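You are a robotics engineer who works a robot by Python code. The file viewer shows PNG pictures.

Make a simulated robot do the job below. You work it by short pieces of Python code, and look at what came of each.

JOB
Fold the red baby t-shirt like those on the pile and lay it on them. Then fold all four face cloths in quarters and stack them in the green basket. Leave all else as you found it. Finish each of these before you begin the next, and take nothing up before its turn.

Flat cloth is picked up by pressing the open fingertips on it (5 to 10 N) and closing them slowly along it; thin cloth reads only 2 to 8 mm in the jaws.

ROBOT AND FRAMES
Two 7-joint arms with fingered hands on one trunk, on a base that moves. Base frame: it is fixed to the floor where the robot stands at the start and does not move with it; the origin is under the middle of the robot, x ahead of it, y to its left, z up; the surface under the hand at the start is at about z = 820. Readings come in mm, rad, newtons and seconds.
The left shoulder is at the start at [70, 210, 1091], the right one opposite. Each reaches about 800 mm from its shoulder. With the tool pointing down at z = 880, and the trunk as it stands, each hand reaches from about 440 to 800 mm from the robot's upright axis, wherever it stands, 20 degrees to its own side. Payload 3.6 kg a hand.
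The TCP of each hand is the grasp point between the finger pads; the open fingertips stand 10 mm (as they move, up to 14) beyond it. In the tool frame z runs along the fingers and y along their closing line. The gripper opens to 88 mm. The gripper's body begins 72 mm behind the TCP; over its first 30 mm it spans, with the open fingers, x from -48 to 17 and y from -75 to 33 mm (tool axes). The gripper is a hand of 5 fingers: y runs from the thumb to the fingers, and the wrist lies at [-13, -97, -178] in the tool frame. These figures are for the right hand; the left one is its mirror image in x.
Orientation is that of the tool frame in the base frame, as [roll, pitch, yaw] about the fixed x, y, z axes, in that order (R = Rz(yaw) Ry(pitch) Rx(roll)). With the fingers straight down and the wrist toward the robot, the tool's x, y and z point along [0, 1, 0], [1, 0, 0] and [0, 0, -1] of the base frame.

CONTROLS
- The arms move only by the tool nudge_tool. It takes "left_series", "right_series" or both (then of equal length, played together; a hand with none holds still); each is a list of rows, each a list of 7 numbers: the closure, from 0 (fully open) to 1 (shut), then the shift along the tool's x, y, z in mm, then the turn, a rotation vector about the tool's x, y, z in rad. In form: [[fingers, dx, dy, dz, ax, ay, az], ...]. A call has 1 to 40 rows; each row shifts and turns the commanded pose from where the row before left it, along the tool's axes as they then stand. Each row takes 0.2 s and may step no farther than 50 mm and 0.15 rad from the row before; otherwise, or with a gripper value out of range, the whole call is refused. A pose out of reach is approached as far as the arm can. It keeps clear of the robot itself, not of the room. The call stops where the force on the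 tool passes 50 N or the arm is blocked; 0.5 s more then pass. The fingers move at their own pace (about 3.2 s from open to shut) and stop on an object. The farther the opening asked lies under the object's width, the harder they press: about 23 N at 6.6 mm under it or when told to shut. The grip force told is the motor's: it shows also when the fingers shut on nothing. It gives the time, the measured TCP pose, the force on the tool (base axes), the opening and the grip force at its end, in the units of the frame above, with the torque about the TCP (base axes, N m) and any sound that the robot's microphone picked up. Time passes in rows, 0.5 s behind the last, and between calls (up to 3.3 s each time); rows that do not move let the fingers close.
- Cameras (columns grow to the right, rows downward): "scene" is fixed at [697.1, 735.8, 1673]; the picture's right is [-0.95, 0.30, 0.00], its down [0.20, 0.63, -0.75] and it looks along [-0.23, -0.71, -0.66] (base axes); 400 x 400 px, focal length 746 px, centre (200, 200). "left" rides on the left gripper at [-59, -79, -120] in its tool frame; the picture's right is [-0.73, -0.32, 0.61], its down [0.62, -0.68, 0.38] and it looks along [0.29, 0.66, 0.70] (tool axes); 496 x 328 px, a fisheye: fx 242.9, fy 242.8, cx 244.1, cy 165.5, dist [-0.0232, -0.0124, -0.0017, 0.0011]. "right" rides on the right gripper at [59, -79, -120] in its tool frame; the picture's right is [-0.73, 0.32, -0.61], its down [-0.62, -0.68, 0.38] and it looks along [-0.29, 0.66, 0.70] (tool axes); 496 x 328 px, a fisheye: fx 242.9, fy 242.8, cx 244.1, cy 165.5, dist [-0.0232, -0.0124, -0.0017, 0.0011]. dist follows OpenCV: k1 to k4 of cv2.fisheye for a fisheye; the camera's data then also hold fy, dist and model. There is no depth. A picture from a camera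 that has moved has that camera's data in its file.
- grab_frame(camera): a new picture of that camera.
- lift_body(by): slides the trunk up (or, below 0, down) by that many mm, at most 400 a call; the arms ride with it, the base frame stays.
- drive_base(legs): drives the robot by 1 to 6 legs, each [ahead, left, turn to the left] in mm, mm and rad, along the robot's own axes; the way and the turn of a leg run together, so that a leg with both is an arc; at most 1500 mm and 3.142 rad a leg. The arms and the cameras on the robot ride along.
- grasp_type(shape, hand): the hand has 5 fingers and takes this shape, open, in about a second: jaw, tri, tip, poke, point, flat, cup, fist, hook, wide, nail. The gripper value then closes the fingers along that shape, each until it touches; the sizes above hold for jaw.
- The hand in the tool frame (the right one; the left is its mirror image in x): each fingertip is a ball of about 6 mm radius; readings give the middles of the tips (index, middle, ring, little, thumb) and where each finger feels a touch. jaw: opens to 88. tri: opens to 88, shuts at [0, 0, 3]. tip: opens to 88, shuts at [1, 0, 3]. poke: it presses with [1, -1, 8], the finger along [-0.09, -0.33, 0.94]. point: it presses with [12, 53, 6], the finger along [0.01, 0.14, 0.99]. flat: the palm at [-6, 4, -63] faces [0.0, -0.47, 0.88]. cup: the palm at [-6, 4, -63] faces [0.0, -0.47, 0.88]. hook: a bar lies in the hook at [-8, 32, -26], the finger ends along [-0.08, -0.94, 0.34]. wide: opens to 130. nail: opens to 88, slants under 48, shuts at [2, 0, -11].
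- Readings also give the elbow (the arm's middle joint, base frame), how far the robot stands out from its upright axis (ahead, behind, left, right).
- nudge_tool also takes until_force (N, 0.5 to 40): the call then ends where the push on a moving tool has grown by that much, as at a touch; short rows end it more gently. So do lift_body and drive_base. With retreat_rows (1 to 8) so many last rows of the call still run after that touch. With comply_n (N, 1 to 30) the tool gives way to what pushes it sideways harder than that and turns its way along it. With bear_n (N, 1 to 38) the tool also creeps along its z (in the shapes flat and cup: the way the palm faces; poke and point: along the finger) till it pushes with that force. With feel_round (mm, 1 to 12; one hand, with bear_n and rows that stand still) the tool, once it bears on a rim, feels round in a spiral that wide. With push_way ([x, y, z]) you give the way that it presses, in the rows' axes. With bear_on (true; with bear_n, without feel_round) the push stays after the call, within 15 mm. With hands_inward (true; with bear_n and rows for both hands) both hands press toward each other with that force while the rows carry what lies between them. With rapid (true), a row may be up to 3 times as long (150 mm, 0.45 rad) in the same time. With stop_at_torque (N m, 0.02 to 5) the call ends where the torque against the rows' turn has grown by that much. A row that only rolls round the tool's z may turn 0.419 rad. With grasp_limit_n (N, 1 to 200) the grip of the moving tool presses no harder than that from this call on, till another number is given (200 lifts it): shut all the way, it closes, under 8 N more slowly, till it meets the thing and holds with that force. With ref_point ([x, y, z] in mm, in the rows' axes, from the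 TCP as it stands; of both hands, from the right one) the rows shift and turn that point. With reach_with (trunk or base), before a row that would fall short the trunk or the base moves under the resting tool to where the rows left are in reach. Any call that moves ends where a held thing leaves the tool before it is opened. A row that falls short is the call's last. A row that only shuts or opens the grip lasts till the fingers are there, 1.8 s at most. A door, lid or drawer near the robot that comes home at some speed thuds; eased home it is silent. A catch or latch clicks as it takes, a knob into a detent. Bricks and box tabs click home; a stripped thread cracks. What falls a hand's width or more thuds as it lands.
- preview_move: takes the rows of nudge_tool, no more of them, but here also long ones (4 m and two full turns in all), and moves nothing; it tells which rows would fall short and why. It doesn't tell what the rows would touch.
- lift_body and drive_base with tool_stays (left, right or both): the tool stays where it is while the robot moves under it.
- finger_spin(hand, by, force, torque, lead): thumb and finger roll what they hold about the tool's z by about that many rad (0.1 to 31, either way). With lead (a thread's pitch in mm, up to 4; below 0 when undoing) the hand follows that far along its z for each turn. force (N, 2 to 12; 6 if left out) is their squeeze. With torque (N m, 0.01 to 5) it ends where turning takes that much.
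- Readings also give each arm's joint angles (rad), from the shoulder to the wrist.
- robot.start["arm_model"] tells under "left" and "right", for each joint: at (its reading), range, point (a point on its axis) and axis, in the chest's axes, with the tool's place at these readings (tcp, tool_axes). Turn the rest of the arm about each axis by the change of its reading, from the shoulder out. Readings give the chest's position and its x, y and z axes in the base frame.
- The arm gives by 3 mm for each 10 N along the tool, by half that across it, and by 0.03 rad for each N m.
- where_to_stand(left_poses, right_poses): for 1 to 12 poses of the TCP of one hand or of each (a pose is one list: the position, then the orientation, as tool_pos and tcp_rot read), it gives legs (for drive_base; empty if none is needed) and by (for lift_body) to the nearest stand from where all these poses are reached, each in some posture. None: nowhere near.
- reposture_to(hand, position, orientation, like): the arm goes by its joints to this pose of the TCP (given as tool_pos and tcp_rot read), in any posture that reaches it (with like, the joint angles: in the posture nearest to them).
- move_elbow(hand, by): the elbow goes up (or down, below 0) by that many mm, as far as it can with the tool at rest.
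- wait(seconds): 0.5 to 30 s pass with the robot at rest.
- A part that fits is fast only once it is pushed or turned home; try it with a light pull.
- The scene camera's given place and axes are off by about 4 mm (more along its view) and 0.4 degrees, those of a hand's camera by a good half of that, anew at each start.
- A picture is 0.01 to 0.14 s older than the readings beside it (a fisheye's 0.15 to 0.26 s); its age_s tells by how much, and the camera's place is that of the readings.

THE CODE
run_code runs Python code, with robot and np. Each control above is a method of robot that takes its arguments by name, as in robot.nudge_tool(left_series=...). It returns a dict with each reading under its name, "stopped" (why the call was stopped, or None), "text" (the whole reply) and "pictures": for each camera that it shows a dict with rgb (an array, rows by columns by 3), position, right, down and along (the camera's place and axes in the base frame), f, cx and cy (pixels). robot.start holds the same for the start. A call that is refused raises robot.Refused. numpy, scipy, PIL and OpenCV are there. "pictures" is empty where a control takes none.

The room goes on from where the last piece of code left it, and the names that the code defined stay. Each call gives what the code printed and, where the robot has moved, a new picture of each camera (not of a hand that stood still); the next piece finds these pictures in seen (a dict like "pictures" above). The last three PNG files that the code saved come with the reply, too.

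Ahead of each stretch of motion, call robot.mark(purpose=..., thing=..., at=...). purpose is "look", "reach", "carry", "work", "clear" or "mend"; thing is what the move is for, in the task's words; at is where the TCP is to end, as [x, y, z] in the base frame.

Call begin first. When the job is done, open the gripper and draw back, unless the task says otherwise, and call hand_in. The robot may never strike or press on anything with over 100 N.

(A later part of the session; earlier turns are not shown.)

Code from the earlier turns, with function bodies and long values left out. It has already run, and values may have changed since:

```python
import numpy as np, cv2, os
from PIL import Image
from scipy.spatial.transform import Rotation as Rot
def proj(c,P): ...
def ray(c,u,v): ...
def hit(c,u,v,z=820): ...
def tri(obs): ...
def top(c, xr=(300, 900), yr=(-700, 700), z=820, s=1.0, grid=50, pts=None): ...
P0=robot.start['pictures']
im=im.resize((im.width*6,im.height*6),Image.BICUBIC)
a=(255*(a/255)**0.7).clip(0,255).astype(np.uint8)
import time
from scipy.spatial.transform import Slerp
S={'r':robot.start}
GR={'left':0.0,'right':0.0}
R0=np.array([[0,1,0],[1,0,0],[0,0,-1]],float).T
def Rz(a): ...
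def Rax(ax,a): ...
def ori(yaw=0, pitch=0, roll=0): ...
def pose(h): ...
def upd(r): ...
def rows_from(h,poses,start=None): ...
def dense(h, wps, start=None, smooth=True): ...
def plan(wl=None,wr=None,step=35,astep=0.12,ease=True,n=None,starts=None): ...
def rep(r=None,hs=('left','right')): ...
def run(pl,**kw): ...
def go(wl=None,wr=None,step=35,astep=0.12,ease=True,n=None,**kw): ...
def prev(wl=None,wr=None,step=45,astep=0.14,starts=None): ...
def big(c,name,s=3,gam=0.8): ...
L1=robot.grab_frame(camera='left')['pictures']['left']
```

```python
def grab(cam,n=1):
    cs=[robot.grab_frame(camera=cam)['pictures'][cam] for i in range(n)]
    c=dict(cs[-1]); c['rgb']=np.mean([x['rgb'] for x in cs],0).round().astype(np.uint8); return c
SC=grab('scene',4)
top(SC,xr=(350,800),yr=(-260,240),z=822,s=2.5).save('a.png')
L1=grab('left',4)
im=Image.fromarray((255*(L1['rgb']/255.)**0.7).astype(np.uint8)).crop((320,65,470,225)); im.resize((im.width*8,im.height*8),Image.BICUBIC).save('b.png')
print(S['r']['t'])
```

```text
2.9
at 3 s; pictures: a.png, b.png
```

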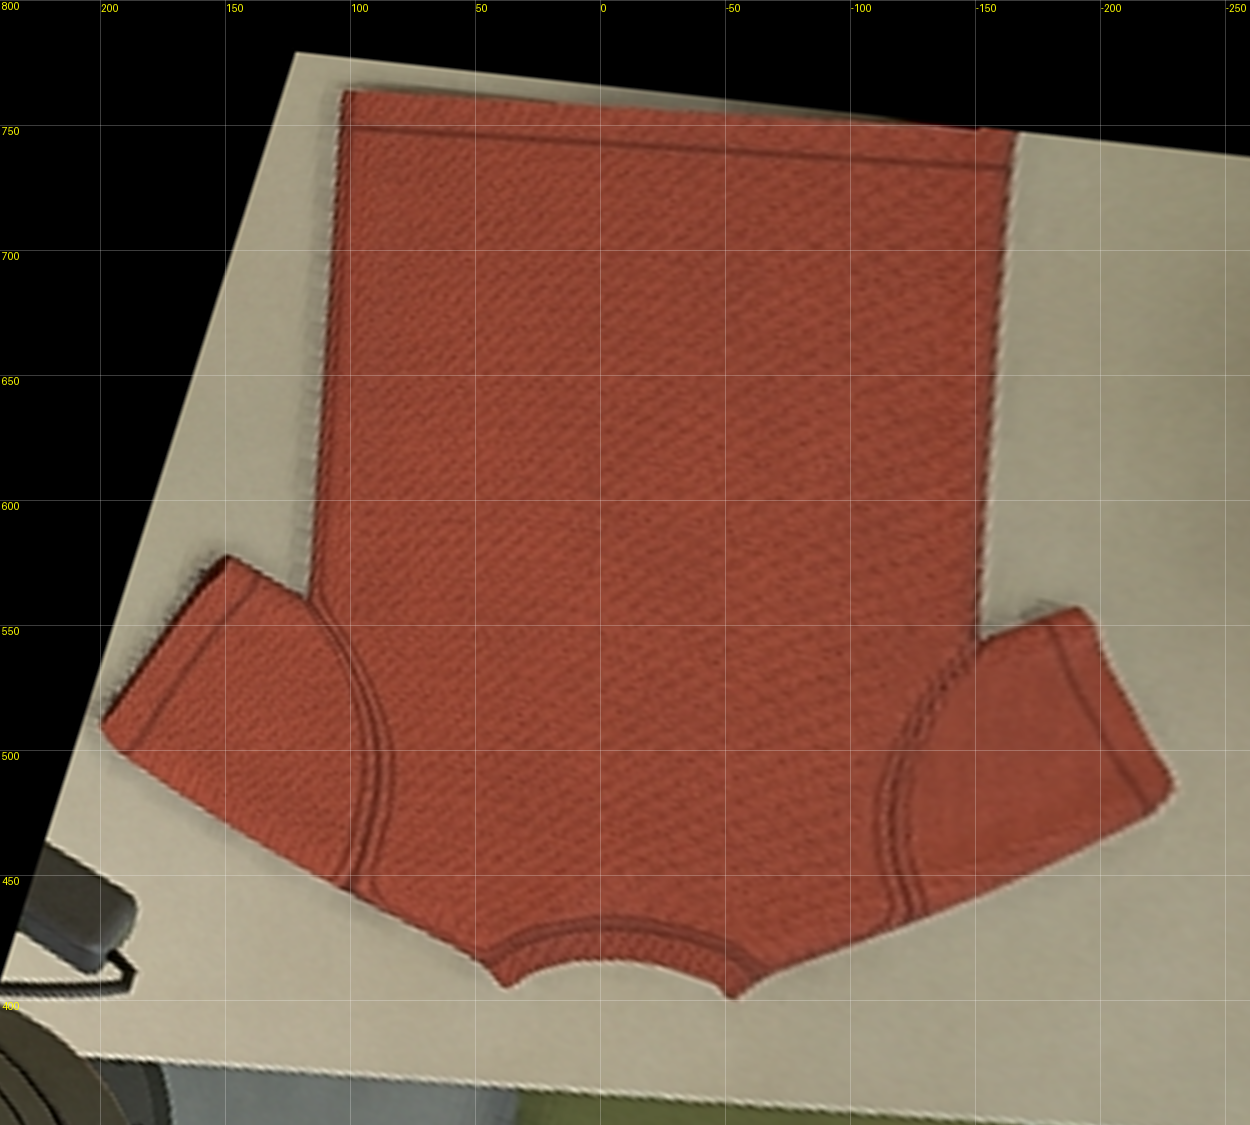

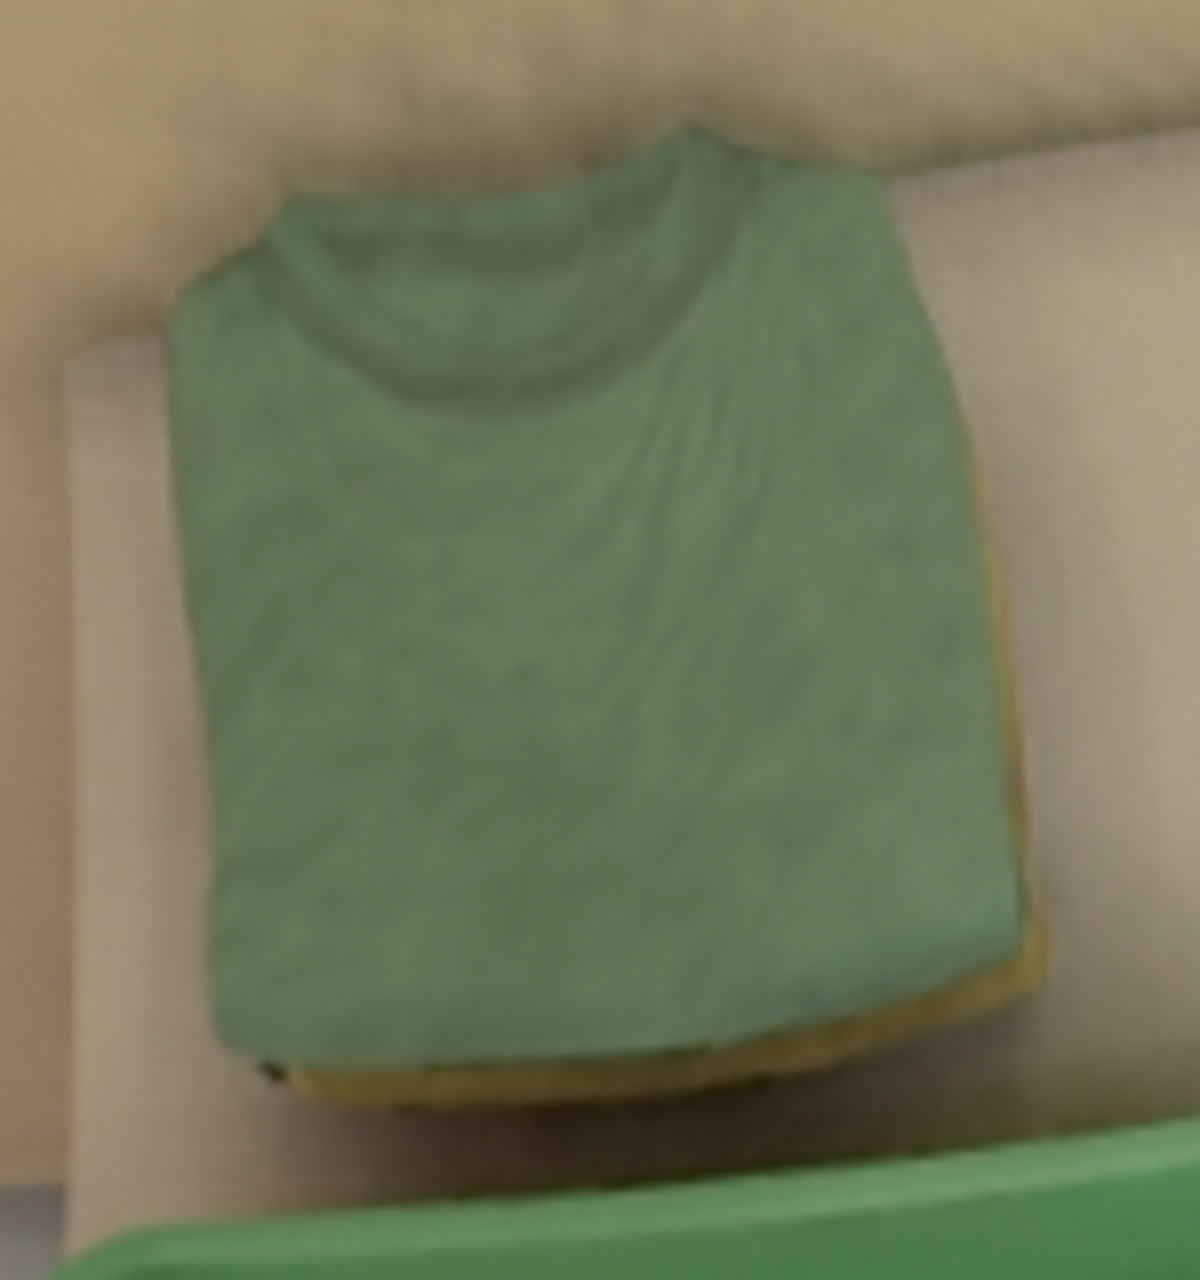

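```python
O=np.array([403.5,-8.5]); ang=np.radians(-3.7)
U=np.array([np.cos(ang),np.sin(ang)]); V=np.array([-np.sin(ang),np.cos(ang)])
def sh(u,v,z): return np.r_[O+u*U+v*V,z]
def pv(wl=None,wr=None,quiet=False):
    kw={}
    for h,w in (('left',wl),('right',wr)):
        if w is None: continue
        ps,Rs,gs=dense(h,w)
        kw[h+'_series']=rows_from(h,list(zip(ps[1:],Rs[1:],gs[1:])))
    r=robot.preview_move(**kw)
    t=' / '.join(l for l in r['text'].split('\n') if 'fingertips at' not in l)
    if not quiet: print(t)
    return t
for yl,yr in ((-75,60),(-60,50),(-90,70)):
  for lean in (0,25):
    RL=ori(yl); RR=ori(yr); T=Rax([1,0,0],lean)
    print(yl,yr,lean)
    pv(wl=[([540,280,980],ori(yl*.6)),(sh(110,180,870),RL),(sh(110,180,828),RL),(sh(110,77,910),Rax([1,0,0],lean/2)@RL),(sh(110,-10,840),T@RL)],
       wr=[([640,-80,940],ori(yr*.6)),(sh(335,108,870),RR),(sh(335,108,828),RR),(sh(335,77,865),Rax([1,0,0],lean/2)@RR),(sh(335,45,840),T@RR)])
print(Rax([1,0,0],25)@np.array([0,0,1]))
```

```text
-75 60 0
right hand would fall short: row 2, 3, 4, 5 (row 2: the arm is stretched; short by 76.0 mm and 0.157 rad; no clear posture reaches the last pose from here; it does with the base 100.0 mm ahead and 0.0 to the left; with reach_with the robot looks for a place from which the rows are in reach)
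-75 60 25
right hand would fall short: row 2, 3, 4, 5 (row 2: the arm is stretched; short by 76.0 mm and 0.157 rad; no clear posture reaches the last pose from here; it does with the base 100.0 mm ahead and 0.0 to the left; with reach_with the robot looks for a place from which the rows are in reach)
-60 50 0
right hand would fall short: row 2, 3, 4, 5 (row 2: the arm is stretched; short by 65.0 mm and 0.105 rad; no clear posture reaches the last pose from here; it does with the base 100.0 mm ahead and 0.0 to the left; with reach_with the robot looks for a place from which the rows are in reach)
-60 50 25
right hand would fall short: row 2, 3, 4, 5 (row 2: the arm is stretched; short by 65.0 mm and 0.105 rad; no clear posture reaches the last pose from here; it does with the base 100.0 mm ahead and 0.0 to the left; with reach_with the robot looks for a place from which the rows are in reach)
-90 70 0
right hand would fall short: row 2, 3, 4, 5 (row 2: the arm is stretched; short by 89.0 mm and 0.209 rad; no clear posture reaches the last pose from here; it does with the base 200.0 mm ahead and 0.0 to the left; with reach_with the robot looks for a place from which the rows are in reach)
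-90 70 25
right hand would fall short: row 2, 3, 4, 5 (row 2: the arm is stretched; short by 89.0 mm and 0.209 rad; no clear posture reaches the last pose from here; it does with the base 100.0 mm ahead and 0.0 to the left and the trunk moved by -150.0; with reach_with the robot looks for a place from which the rows are in reach)
[ 0.         -0.42261826  0.90630779]
at 3 s; pictures: scene
```

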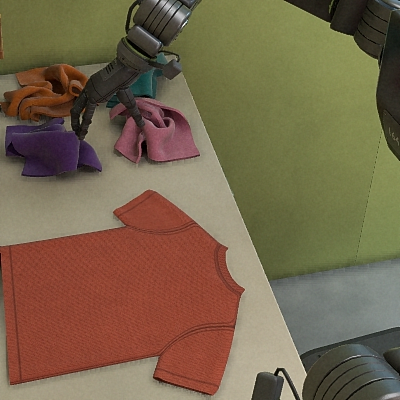

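```python
from scipy.optimize import least_squares
AM=robot.start['arm_model']
def fk(h,q):
    m=AM[h]; R=np.eye(3); t=np.zeros(3); pts=[]
    for i in range(7):
        p=np.array(m['point'][i]); a=np.array(m['axis'][i]); a=a/np.linalg.norm(a)
        pts.append(R@p+t)
        Ri=Rot.from_rotvec(a*(q[i]-m['at'][i])).as_matrix()
        t=R@(p-Ri@p)+t; R=R@Ri
    return R@np.array(m['tcp'])+t, R@np.array(m['tool_axes']).T, np.array(pts)
def ik(h,p,R,base=(0,0,0),cz=1091,q0=None,margin=0.08):
    B=Rz(base[2]); pc=B.T@(np.array(p,float)-np.array([base[0]+3,base[1],cz])); Rc=B.T@R
    rg=np.array(AM[h]['range']); lo=rg[:,0]+margin; hi=rg[:,1]-margin; lo[3]=0.45
    qn=np.array(AM['right']['at'])
    q0=np.clip(qn if q0 is None else q0,lo+1e-3,hi-1e-3)
    def f(q):
        a,b,_=fk(h,q)
        return np.r_[a-pc,200*Rot.from_matrix(b.T@Rc).as_rotvec(),0.7*(q-q0)]
    s=least_squares(f,q0,bounds=(lo,hi),max_nfev=60)
    e=s.fun; pts=fk(h,s.x)[2]@B.T+np.array([base[0]+3,base[1],cz])
    return s.x,np.linalg.norm(e[:3]),np.linalg.norm(e[3:6])/200,pts
q=S['r']['left_joint angles']; a,b,pts=fk('left',q); print(a+S['r']['chest position'],S['r']['left_tool_pos'],S['r']['chest position'],pts[3]+S['r']['chest position'],S['r']['left_elbow'])
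for z in (100,150,200,250,300):
    print(z,[hit(SC,u,v,z).round()[:2] for u,v in ((301,358),(310,351),(345,340))])
print(S['r']['stands out'])
def P6(p,R): return [float(x) for x in p]+[float(x) for x in Rot.from_matrix(R).as_euler('xyz')]
r=robot.where_to_stand(left_poses=[P6(sh(110,180,828),ori(-70)),P6(sh(110,-10,840),ori(-70)),P6(sh(335,-108,828),ori(-50))],right_poses=[P6(sh(335,108,828),ori(50)),P6(sh(110,-180,828),ori(70))])
print(r['text'])
big(SC,'s.png',3,0.55)
```

```text
[ 587.05623056  530.31393371 1054.54882966] [589.6, 530.2, 1050.5] [2.9, 0.5, 1091.4] [ 211.98892992  474.14844653 1165.86578385] [212.0, 474.0, 1165.0]
100 [array([ 100., -290.]), array([  69., -303.]), array([ -33., -308.])]
150 [array([ 119., -257.]), array([  89., -270.]), array([ -10., -275.])]
200 [array([ 138., -225.]), array([ 109., -237.]), array([  14., -242.])]
250 [array([ 157., -192.]), array([ 129., -204.]), array([  37., -208.])]
300 [array([ 176., -160.]), array([ 149., -171.]), array([  60., -175.])]
[640.0, 270.0, 590.0, 540.0]
legs: None
by: None
at 3 s; pictures: scene, s.png
```

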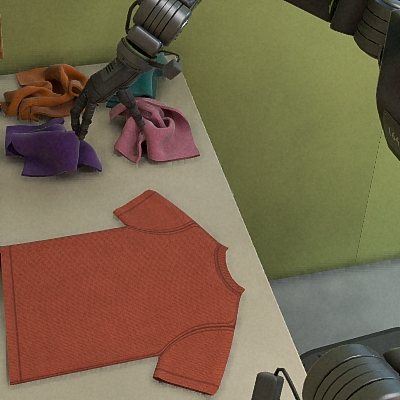

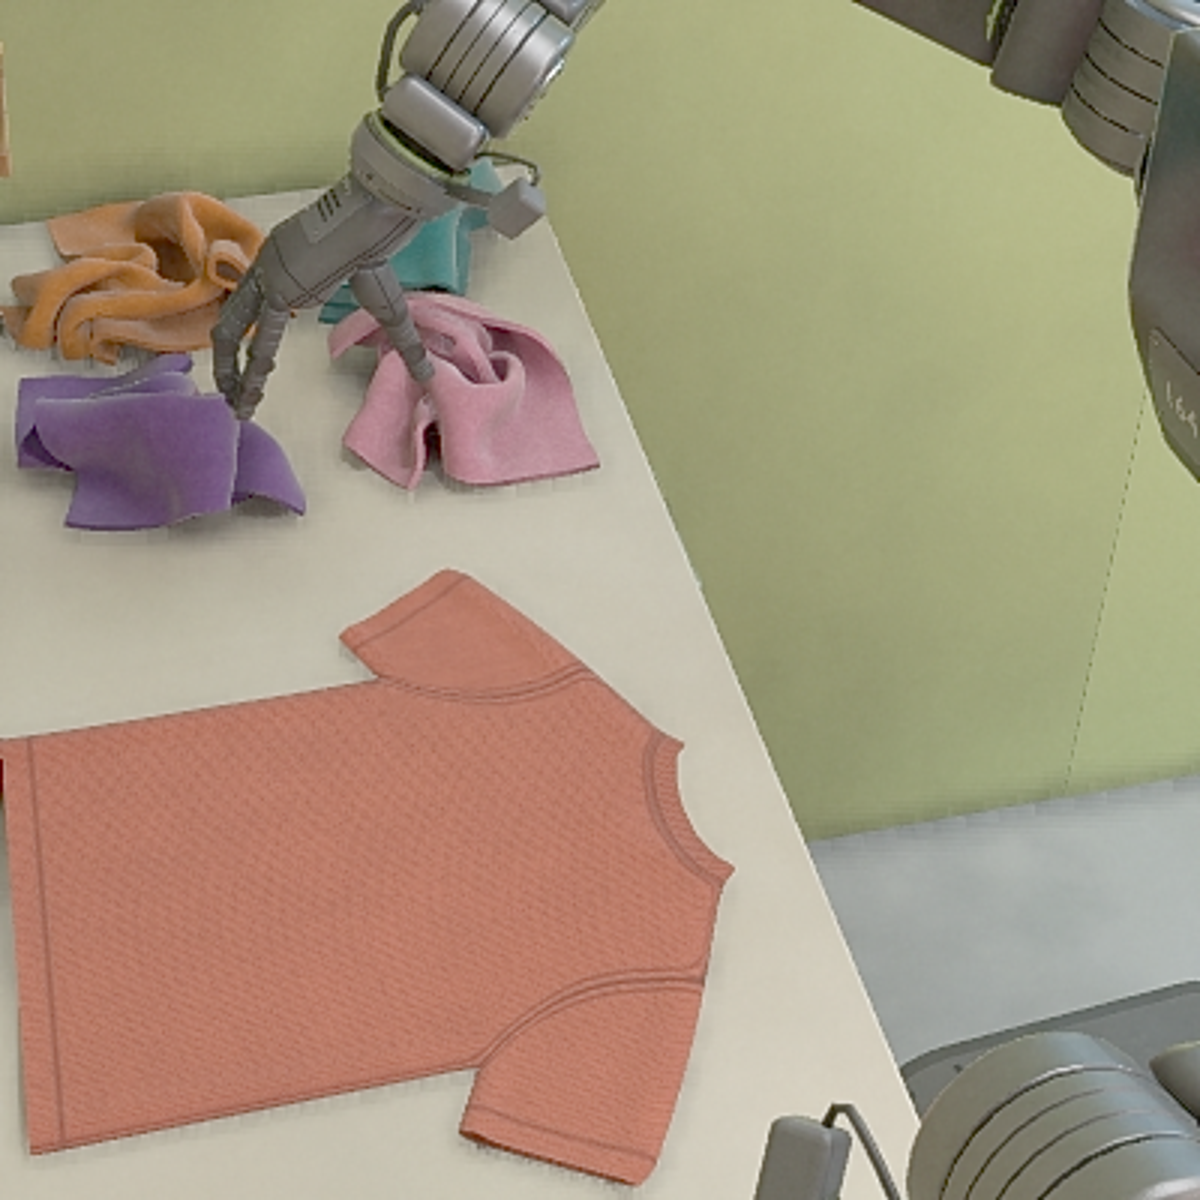

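```python
def yawrange(h,p,base=(0,0,0),cz=1091,T=np.eye(3),ys=range(-120,121,15)):
    ok=[]
    for y in ys:
        q,e,a,_=ik(h,p,T@ori(y),base,cz)
        if e<2 and a<0.02: ok.append(y)
    return (min(ok),max(ok)) if ok else None
t0=time.time()
for base,cz in (((100,-20,-4),1091),((100,-20,-4),1170),((130,-20,-4),1200)):
    print(base,cz)
    for nm,h,p in (('Lhem','right',sh(335,108,828)),('Lsleeve','left',sh(110,180,828)),('Lsleeve end','left',sh(110,-20,828)),('neckL','left',sh(35,60,828))):
        print('  ',nm,h,yawrange(h,p,base,cz))
print(time.time()-t0)
```

```text
(100, -20, -4) 1091
   Lhem right (0, 45)
   Lsleeve left (-120, 30)
   Lsleeve end left (-120, 75)
   neckL left (-120, -75)
(100, -20, -4) 1170
   Lhem right (15, 30)
   Lsleeve left (-120, 30)
   Lsleeve end left (-120, 60)
   neckL left (-120, -45)
(130, -20, -4) 1200
   Lhem right (0, 45)
   Lsleeve left (-120, 15)
   Lsleeve end left (-120, 30)
   neckL left (-120, -45)
6.51455545425415
at 3 s; pictures: none, as the robot has not moved
```

```python
c=P0['left']
im=Image.fromarray((255*(c['rgb']/255.)**0.5).astype(np.uint8)).crop((400,270,496,328)); im.resize((im.width*12,im.height*12),Image.BICUBIC).save('a.png')
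im=Image.fromarray((255*(L1['rgb']/255.)**0.6).astype(np.uint8)).crop((130,190,360,328)); im.resize((im.width*6,im.height*6),Image.BICUBIC).save('b.png')
ims=[]
for z in (880,900):
    a=top(P0['left'],xr=(380,680),yr=(250,600),z=z,s=2); b=top(L1,xr=(380,680),yr=(250,600),z=z,s=2)
    ims.append(np.hstack([np.array(a),np.array(b)]))
Image.fromarray(np.vstack(ims)).save('c.png')
```

```text
at 3 s; pictures: a.png, b.png, c.png
```

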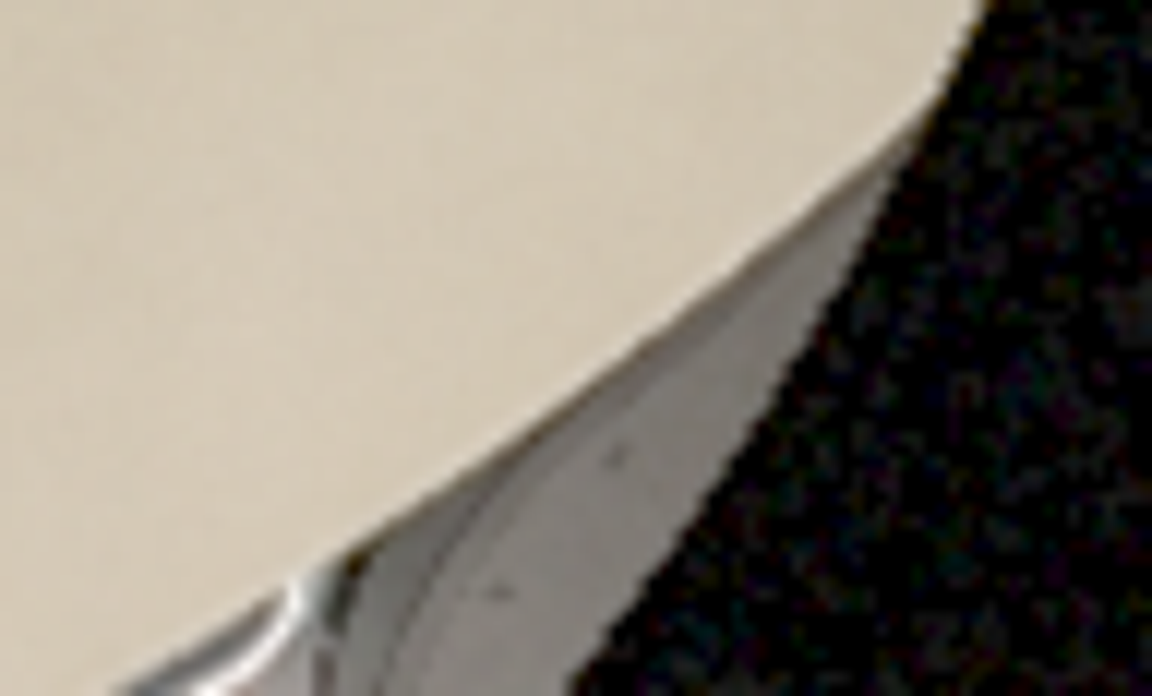

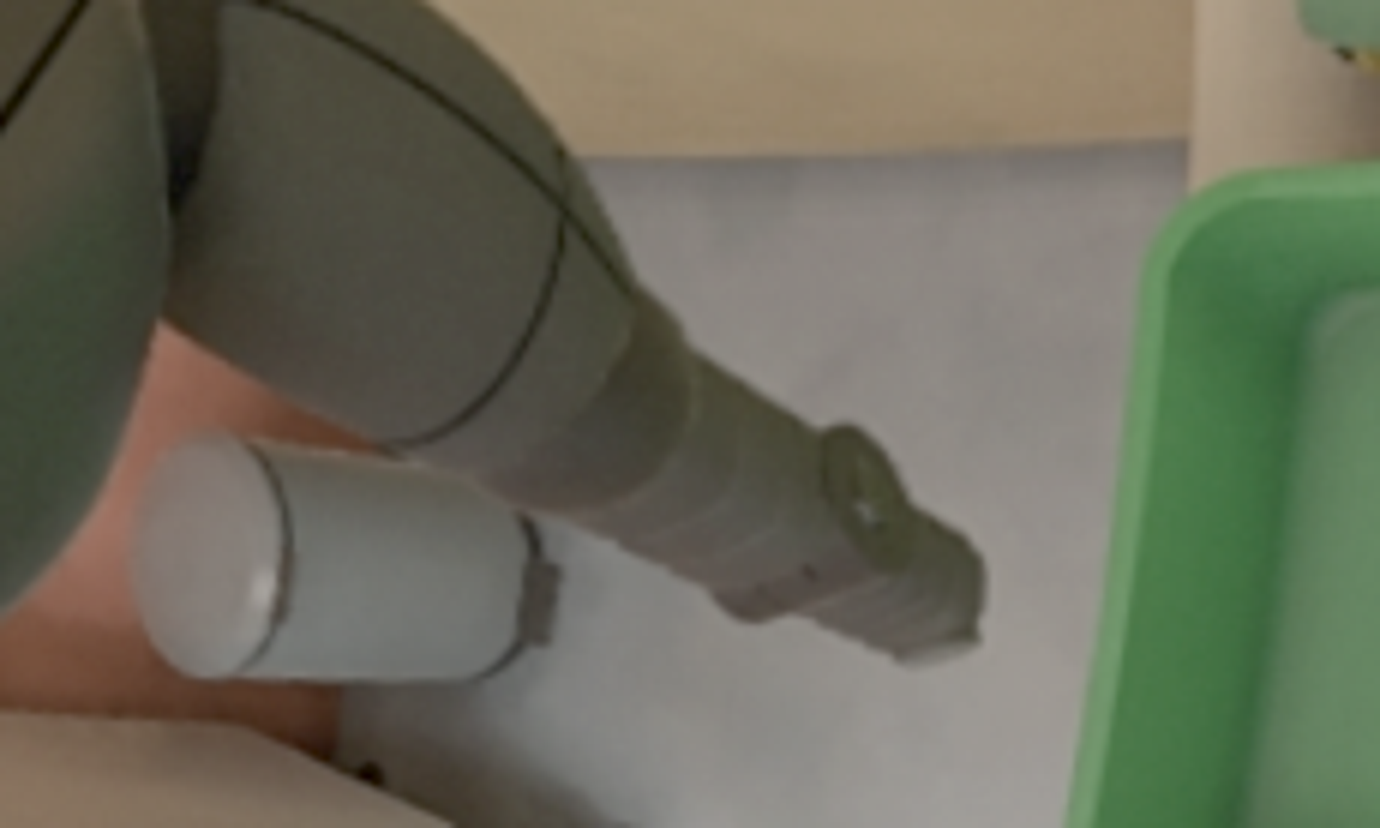

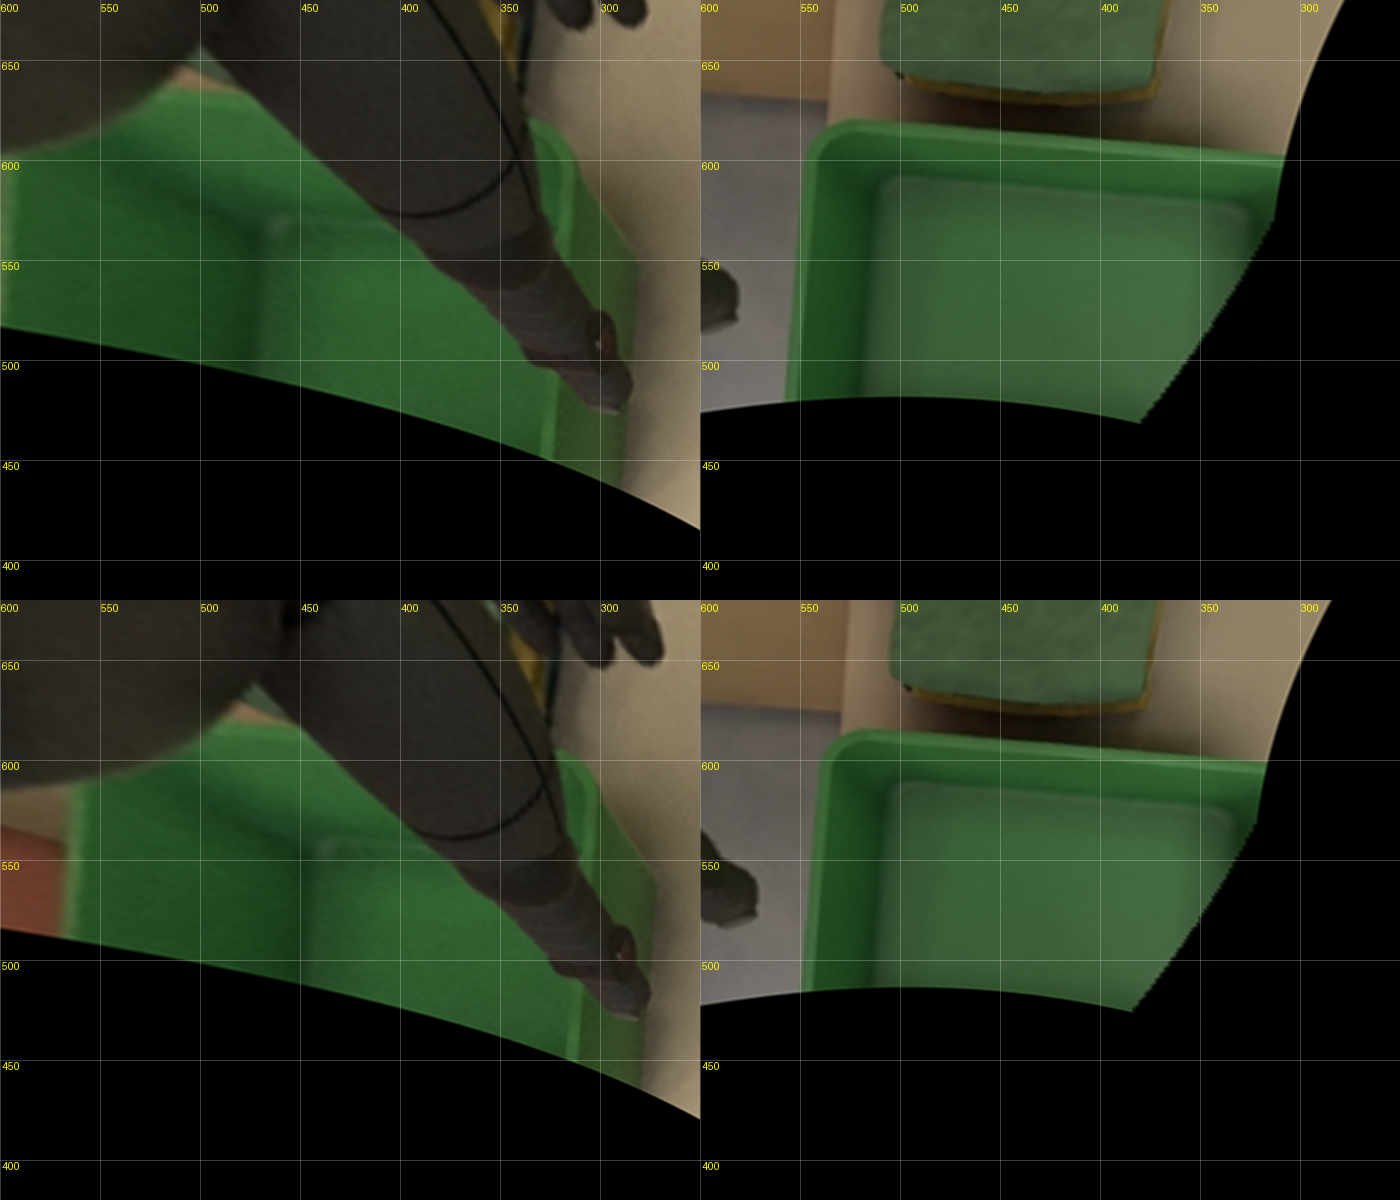

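```python
def chk(h,lst,base,cz=1091):
    q=None; out=[]
    for p,R in lst:
        q,e,a,pts=ik(h,p,R,base,cz,q0=q)
        print('  ',h,np.round(p),'err %.1f %.3f'%(e,a),'q',q.round(2),'elbow',pts[3].round(),'wrist',pts[5].round())
        out.append(pts)
    return out
def leanx(a): return Rax([U[0],U[1],0],a)
base=(70,100,-3.7)
RL=ori(-85); RR=ori(60)
a=chk('left',[(sh(100,182,828),RL),(sh(100,77,910),leanx(12)@RL),(sh(100,-10,840),leanx(25)@RL)],base)
b=chk('right',[(sh(318,116,828),RR),(sh(318,77,860),leanx(15)@RR),(sh(318,45,840),leanx(30)@RR)],base)
```

```text
left [515. 167. 828.] err 0.0 0.000 q [ 1.39  0.91 -1.64  1.98  1.66 -0.83 -0.45] elbow [ 376.  515. 1053.] wrist [ 519.  264. 1006.]
   left [508.  62. 910.] err 0.0 0.000 q [ 1.66  0.49 -1.64  1.87  1.63 -1.09 -0.05] elbow [ 444.  405. 1115.] wrist [ 510.  120. 1104.]
   left [503. -25. 840.] err 0.0 0.000 q [ 1.6   0.05 -1.76  1.52  1.54 -1.17  0.05] elbow [ 460.  273. 1096.] wrist [ 501.  -11. 1042.]
   right [728.  87. 828.] err 0.0 0.000 q [ 1.35  0.08 -1.37  0.7   1.65 -0.97 -0.63] elbow [ 428. -130. 1029.] wrist [ 691.   -3. 1006.]
   right [726.  48. 860.] err 0.0 0.000 q [ 1.27  0.28 -1.2   0.88  1.82 -0.95 -0.75] elbow [ 413. -193. 1012.] wrist [ 686.  -85. 1008.]
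   right [724.  16. 840.] err 0.0 0.000 q [ 1.1   0.33 -0.98  0.79  2.03 -0.99 -1.05] elbow [ 395. -207.  972.] wrist [ 681. -151.  948.]
at 3 s; pictures: none, as the robot has not moved
```

```python
def basepose():
    b=S['r']['robot x, y, heading']; return np.array([b[0],b[1],np.degrees(b[2])])
def predrive(p,R,tgt):
    b=basepose(); A=Rz(b[2])@Rz(tgt[2]).T
    return A@(np.array(p,float)-np.array([tgt[0],tgt[1],0]))+np.array([b[0],b[1],0]), A@R
def drive_to(tgt,**kw):
    b=basepose(); dth=tgt[2]-b[2]
    d=Rz(b[2]+dth/2).T@np.array([tgt[0]-b[0],tgt[1]-b[1],0])
    r=upd(robot.drive_base(legs=[[float(d[0]),float(d[1]),float(np.radians(dth))]],**kw)); rep(r); print('base',basepose(),r['chest position']); return r
def cg(gap): return 1-gap/88.
tgt=(68,100,-3.7)
pl,Rl=predrive(sh(100,182,890),RL,tgt); pr,Rr=predrive(sh(318,116,880),RR,tgt)
wl=[([500,260,1010],ori(-35),0.35),(pl,Rl,cg(30))]; wr=[([600,-100,940],ori(35),0.4),(pr,Rr,cg(22))]
t=pv(wl,wr)
if t.startswith('every'):
    robot.mark(purpose='reach',thing='red t-shirt, left sleeve and hem corner',at=[float(v) for v in sh(100,182,828)])
    go(wl,wr,step=42,astep=0.135)
    drive_to(tgt)
```

```text
every row is in reach
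t 7.7 stopped: None
  left [442.8, 94.8, 889.0] [-3.14 -0.    0.15] F [-0.2, 0.4, 0.1] gap 30.6 grip 0.1
  right [658.8, 27.7, 881.1] [-3.14 -0.    2.68] F [-0.4, -0.5, -0.2] gap 23.1 grip 0.0
   left joints allow a turn about the tool's z of: [1.571, -3.491] | right joints allow a turn about the tool's z of: [1.92, -0.175]
t 9.6 stopped: None
  left [515.0, 166.6, 889.3] [-3.14 -0.    0.09] F [0.1, -0.3, 0.1] gap 30.8 grip 0.0
  right [726.5, 86.1, 881.2] [-3.14 -0.    2.62] F [-0.7, -0.1, 0.1] gap 23.1 grip 0.1
base [71.3        99.4        -3.26585943] [71.0, 99.6, 1091.3]
at 10 s; pictures: scene, right, left
```

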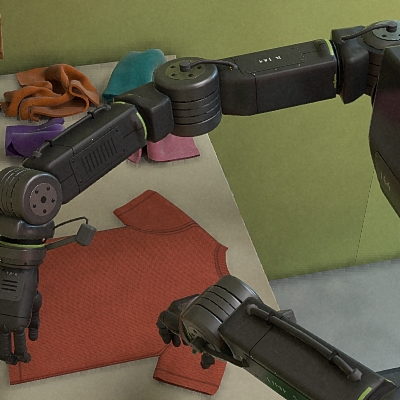

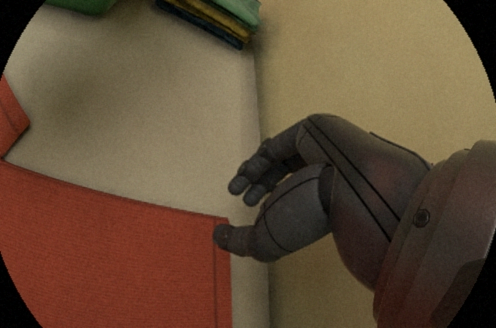

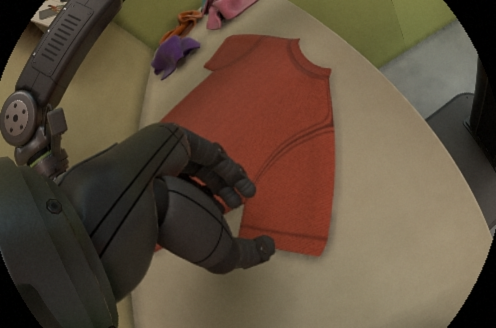

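```python
CL=grab('left',3); CR=grab('right',3)
def tips(h,p=None,R=None):
    p0,R_=pose(h); p=p0 if p is None else p; R=R_ if R is None else R
    return np.array(S['r'][h+'_fingertips'])@R.T+p
print(S['r']['left_fingertips'],S['r']['right_fingertips'])
a=top(CL,xr=(400,620),yr=(20,260),z=822,s=3,pts=tips('left')); b=top(CR,xr=(600,820),yr=(0,240),z=822,s=3,pts=tips('right'))
Image.fromarray(np.hstack([np.array(a),np.array(b)])).save('a.png')
im=Image.fromarray((255*(CR['rgb']/255.)**0.6).astype(np.uint8)).crop((130,0,290,70)); im.resize((im.width*9,im.height*9),Image.BICUBIC).save('b.png')
big(CL,'c.png')
```

```text
[[-5.0, 20.9, 3.3], [9.3, 20.8, 2.5], [23.5, 21.2, 0.7], [34.5, 23.6, -9.4], [-0.3, -20.6, 2.2]] [[4.6, 16.9, 3.2], [-9.0, 18.2, 3.1], [-23.8, 17.5, 0.2], [-35.5, 19.2, -10.0], [0.0, -17.3, 2.0]]
at 10 s; pictures: a.png, b.png, c.png
```

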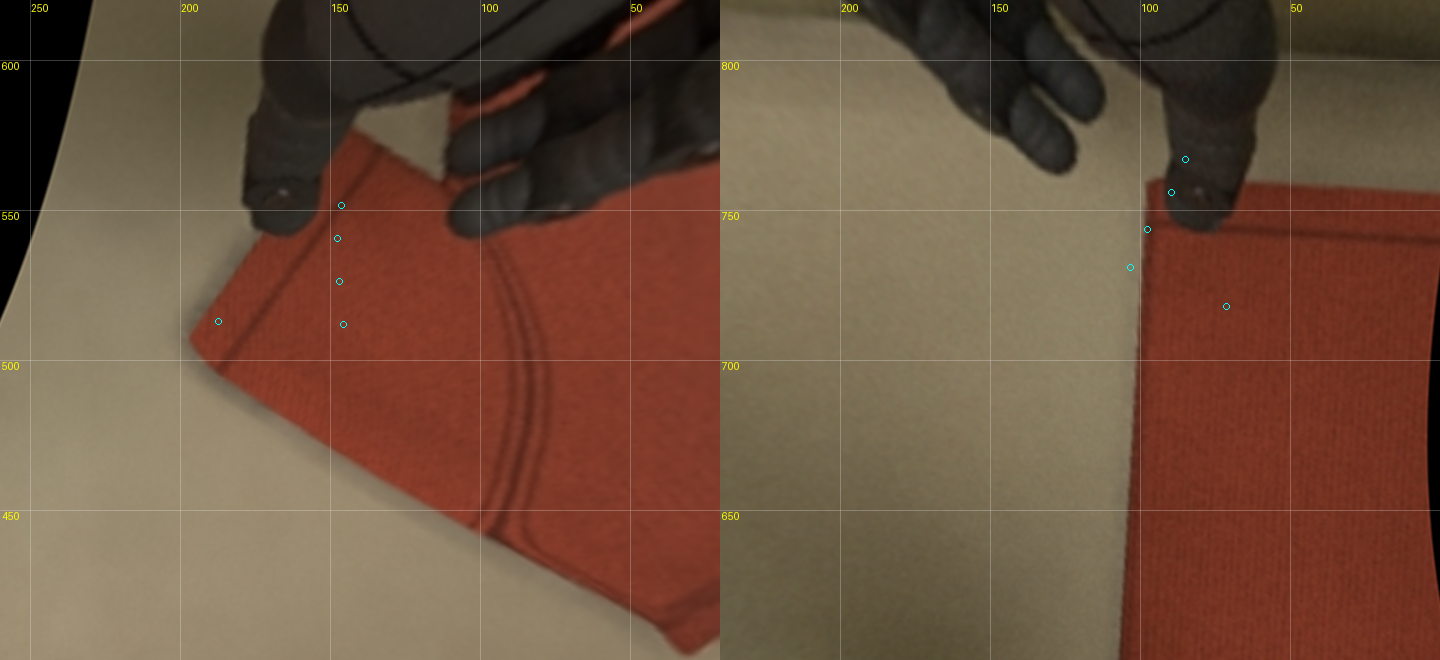

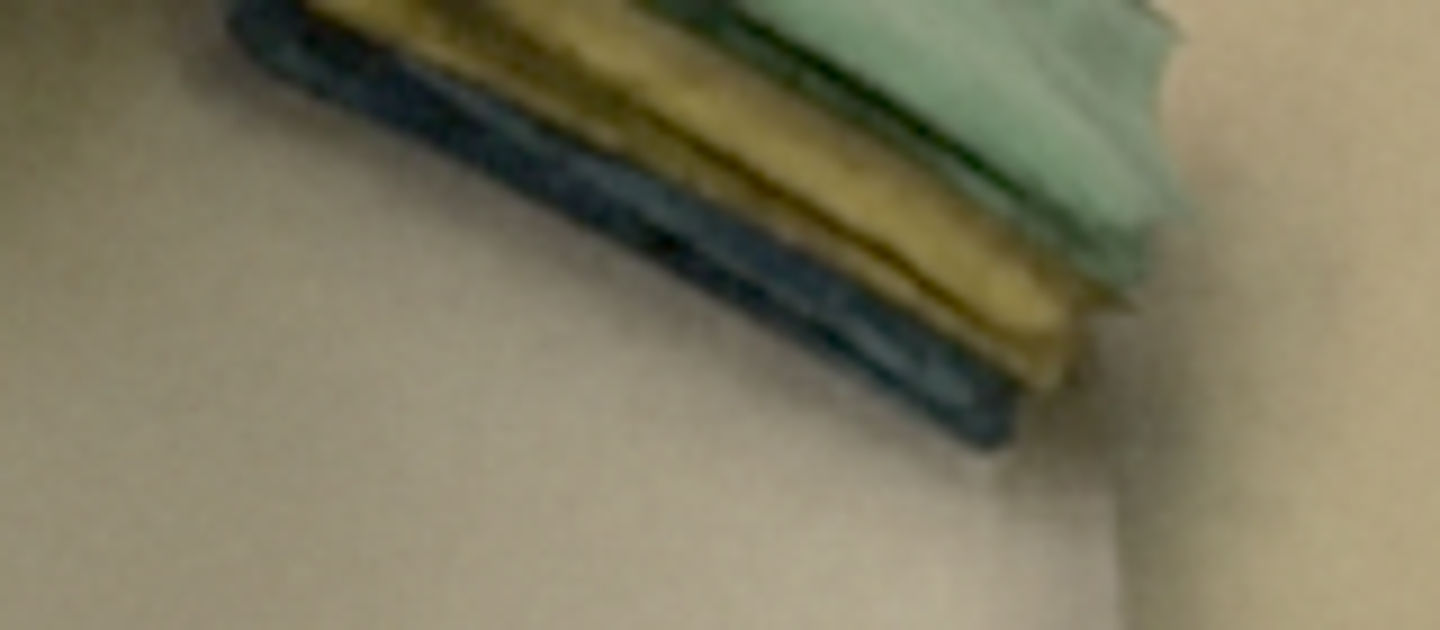

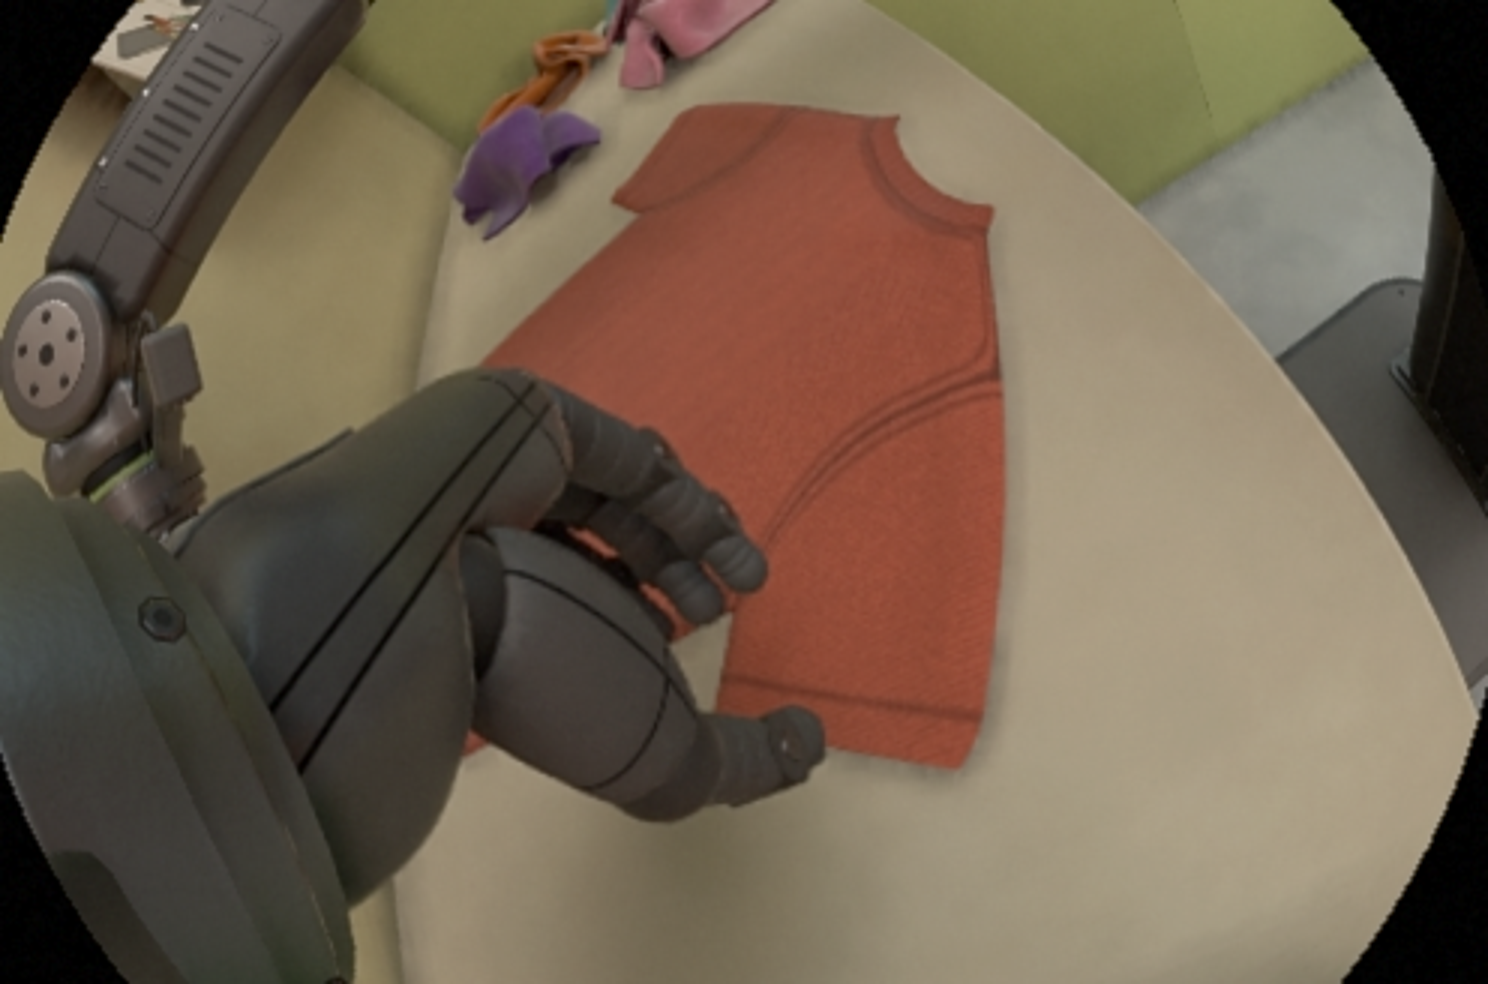

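```python
pl=np.array([515.5,168,848]); pr=np.array([725,82,848])
go([(pl,RL)],[(pr,RR)],step=20)
r=go([(pl+[0,0,-26],RL)],[(pr+[0,0,-26],RR)],step=3,ease=False,until_force=4)
print(r['text'])
```

```text
t 11.0 stopped: None
  left [515.5, 168.5, 847.5] [-3.14 -0.    0.09] F [-0.4, -0.9, 0.4] gap 30.8 grip 0.1
  right [725.5, 81.8, 848.0] [-3.14 -0.    2.62] F [-0.1, -0.2, 0.4] gap 23.1 grip 0.0
   left joints allow a turn about the tool's z of: [1.92, -3.316] | right joints allow a turn about the tool's z of: [1.92, -0.175]
t 13.2 stopped: stopped in row 9 (right hand): the force on the tool changed by as much as was asked; the commanded pose now lies on the row's line, as far along as the tool got
  left [516.3, 166.9, 831.5] [ 3.14 -0.    0.08] F [-0.3, 0.1, 1.8] gap 30.3 grip 0.1
  right [724.8, 82.5, 831.5] [3.14 0.   2.62] F [0.0, -0.4, 2.2] gap 21.9 grip 0.0
   left joints allow a turn about the tool's z of: [1.92, -0.175] | right joints allow a turn about the tool's z of: [1.92, -0.175] | stopped in row 9 (right hand): the force on the tool changed by as much as was asked; the commanded pose now lies on the row's line, as far along as the tool got
t: 13.2
left_tool_pos: [516.3, 166.9, 831.5]
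left_tcp_rot: [3.142, -0.002, 0.082]
left_contact_force: [-0.3, 0.1, 1.8]
left_torque: [0.01, -0.01, -0.02]
left_finger_gap: 30.3
left_grip_force: 0.1
left_shape: jaw
left_fingertips: [[-5.2, 20.5, 4.1], [9.3, 20.8, 2.5], [23.5, 21.2, 0.7], [34.5, 23.6, -9.4], [0.4, -22.3, 2.2]]
left_joint angles: [1.644, 0.873, -1.927, 1.977, 1.794, -0.677, -0.497]
left_elbow: [382.0, 509.0, 1097.0]
right_tool_pos: [724.8, 82.5, 831.5]
right_tcp_rot: [3.142, 0.002, 2.618]
right_contact_force: [0.0, -0.4, 2.2]
right_torque: [-0.02, 0.0, 0.03]
right_finger_gap: 21.9
right_grip_force: 0.0
right_shape: jaw
right_fingertips: [[4.6, 16.9, 3.2], [-8.1, 16.4, 2.8], [-23.8, 17.5, 0.2], [-35.5, 19.2, -10.0], [-0.1, -18.3, 2.7]]
right_joint angles: [1.391, 0.133, -1.48, 0.784, 1.735, -0.923, -0.586]
right_elbow: [427.0, -145.0, 1039.0]
left joints allow a turn about the tool's z of: [1.92, -0.175]
right joints allow a turn about the tool's z of: [1.92, -0.175]
trunk travel left (down, up): [-627.0, 313.0]
robot x, y, heading: [71.4, 99.5, -0.057]
stands out: [720.0, 270.0, 500.0, 290.0]
chest position: [71.0, 100.0, 1091.1]
chest axes: [[0.9981, -0.0612, -0.0031], [0.0612, 0.9981, -0.0008], [0.0031, 0.0006, 1.0]]
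stopped in row 9 (right hand): the force on the tool changed by as much as was asked; the commanded pose now lies on the row's line, as far along as the tool got
at 13 s; pictures: scene, right, left
```

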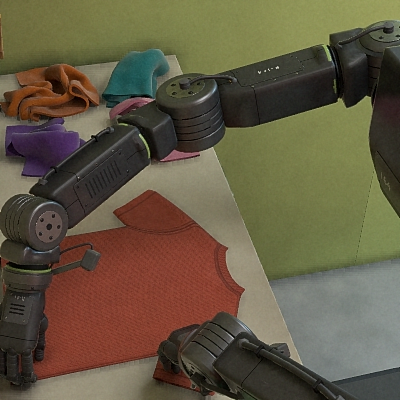

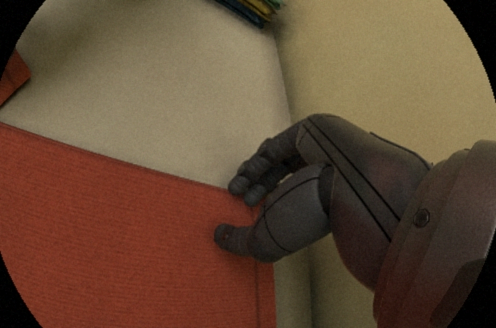

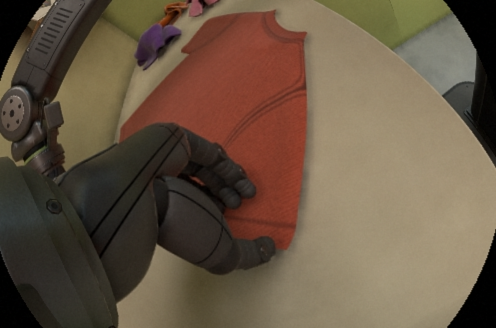

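```python
def pinch(hs,keep,force=7,n=None,pre=3,post=2,gend=0,**kw):
    # keep[h]: +1 fingers stay put, -1 thumb stays put, 0 both move
    g0={h:88*(1-GR[h]) for h in hs}
    n=n or max(2,int(min(g0.values())/4.5))
    ser={}
    for h in hs:
        rows=[[GR[h],0,0,0,0,0,0] for i in range(pre)]
        for i in range(1,n+1):
            g=g0[h]+(gend-g0[h])*i/n
            rows.append([min(1.0,cg(g)),0,keep[h]*max(g0[h]-5,0)/2/n,0,0,0,0])
        rows+=[[min(1.0,cg(gend)),0,0,0,0,0,0] for i in range(post)]
        ser[h+'_series']=[[float(v) for v in x] for x in rows]; GR[h]=min(1.0,cg(gend))
    r=upd(robot.nudge_tool(**ser,bear_n=force,**kw)); rep(r,hs)
    for h in hs: print(h,r[h+'_fingertips'])
    return r
def zoom(c,h,s=6):
    box=(200,120,330,280) if h=='left' else (166,120,296,280)
    im=Image.fromarray((255*(c['rgb']/255.)**0.7).astype(np.uint8)).crop(box); return np.array(im.resize((im.width*s,im.height*s),Image.BICUBIC))
def zooms(name='z.png'):
    global CL,CR
    CL=grab('left',2); CR=grab('right',2)
    Image.fromarray(np.hstack([zoom(CL,'left'),zoom(CR,'right')])).save(name)
robot.mark(purpose='work',thing='red t-shirt, pinch the left side',at=[517,154,830])
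r=pinch(('left','right'),{'left':1,'right':-1})
zooms()
```

```text
t 15.7 stopped: None
  left [515.7, 155.1, 830.4] [3.14 0.   0.08] F [-1.8, 0.9, 8.8] gap 8.3 grip 22.0
  right [720.3, 75.4, 829.4] [3.14 0.   2.62] F [1.8, 0.2, 7.5] gap 8.2 grip 22.4
   left_mean force: [0.08, 1.41, 7.91] | right_mean force: [0.27, 1.09, 7.75] | right_touch: [[9.1, 10.9, 9.2], -, -, -, -] | left joints allow a turn about the tool's z of: [2.094, -0.175] | right joints allow a turn about the tool's z of: [1.92, -0.175]
left [[-5.0, 12.3, 3.3], [9.3, 7.9, 0.9], [23.0, 7.6, 0.1], [35.9, 7.8, -9.7], [-1.2, 2.4, -1.1]]
right [[6.1, 11.4, 3.5], [-9.9, 7.6, 1.5], [-22.2, 5.9, -0.3], [-35.6, 7.7, -9.7], [1.2, 1.0, -0.8]]
at 16 s; pictures: scene, right, left, z.png
```

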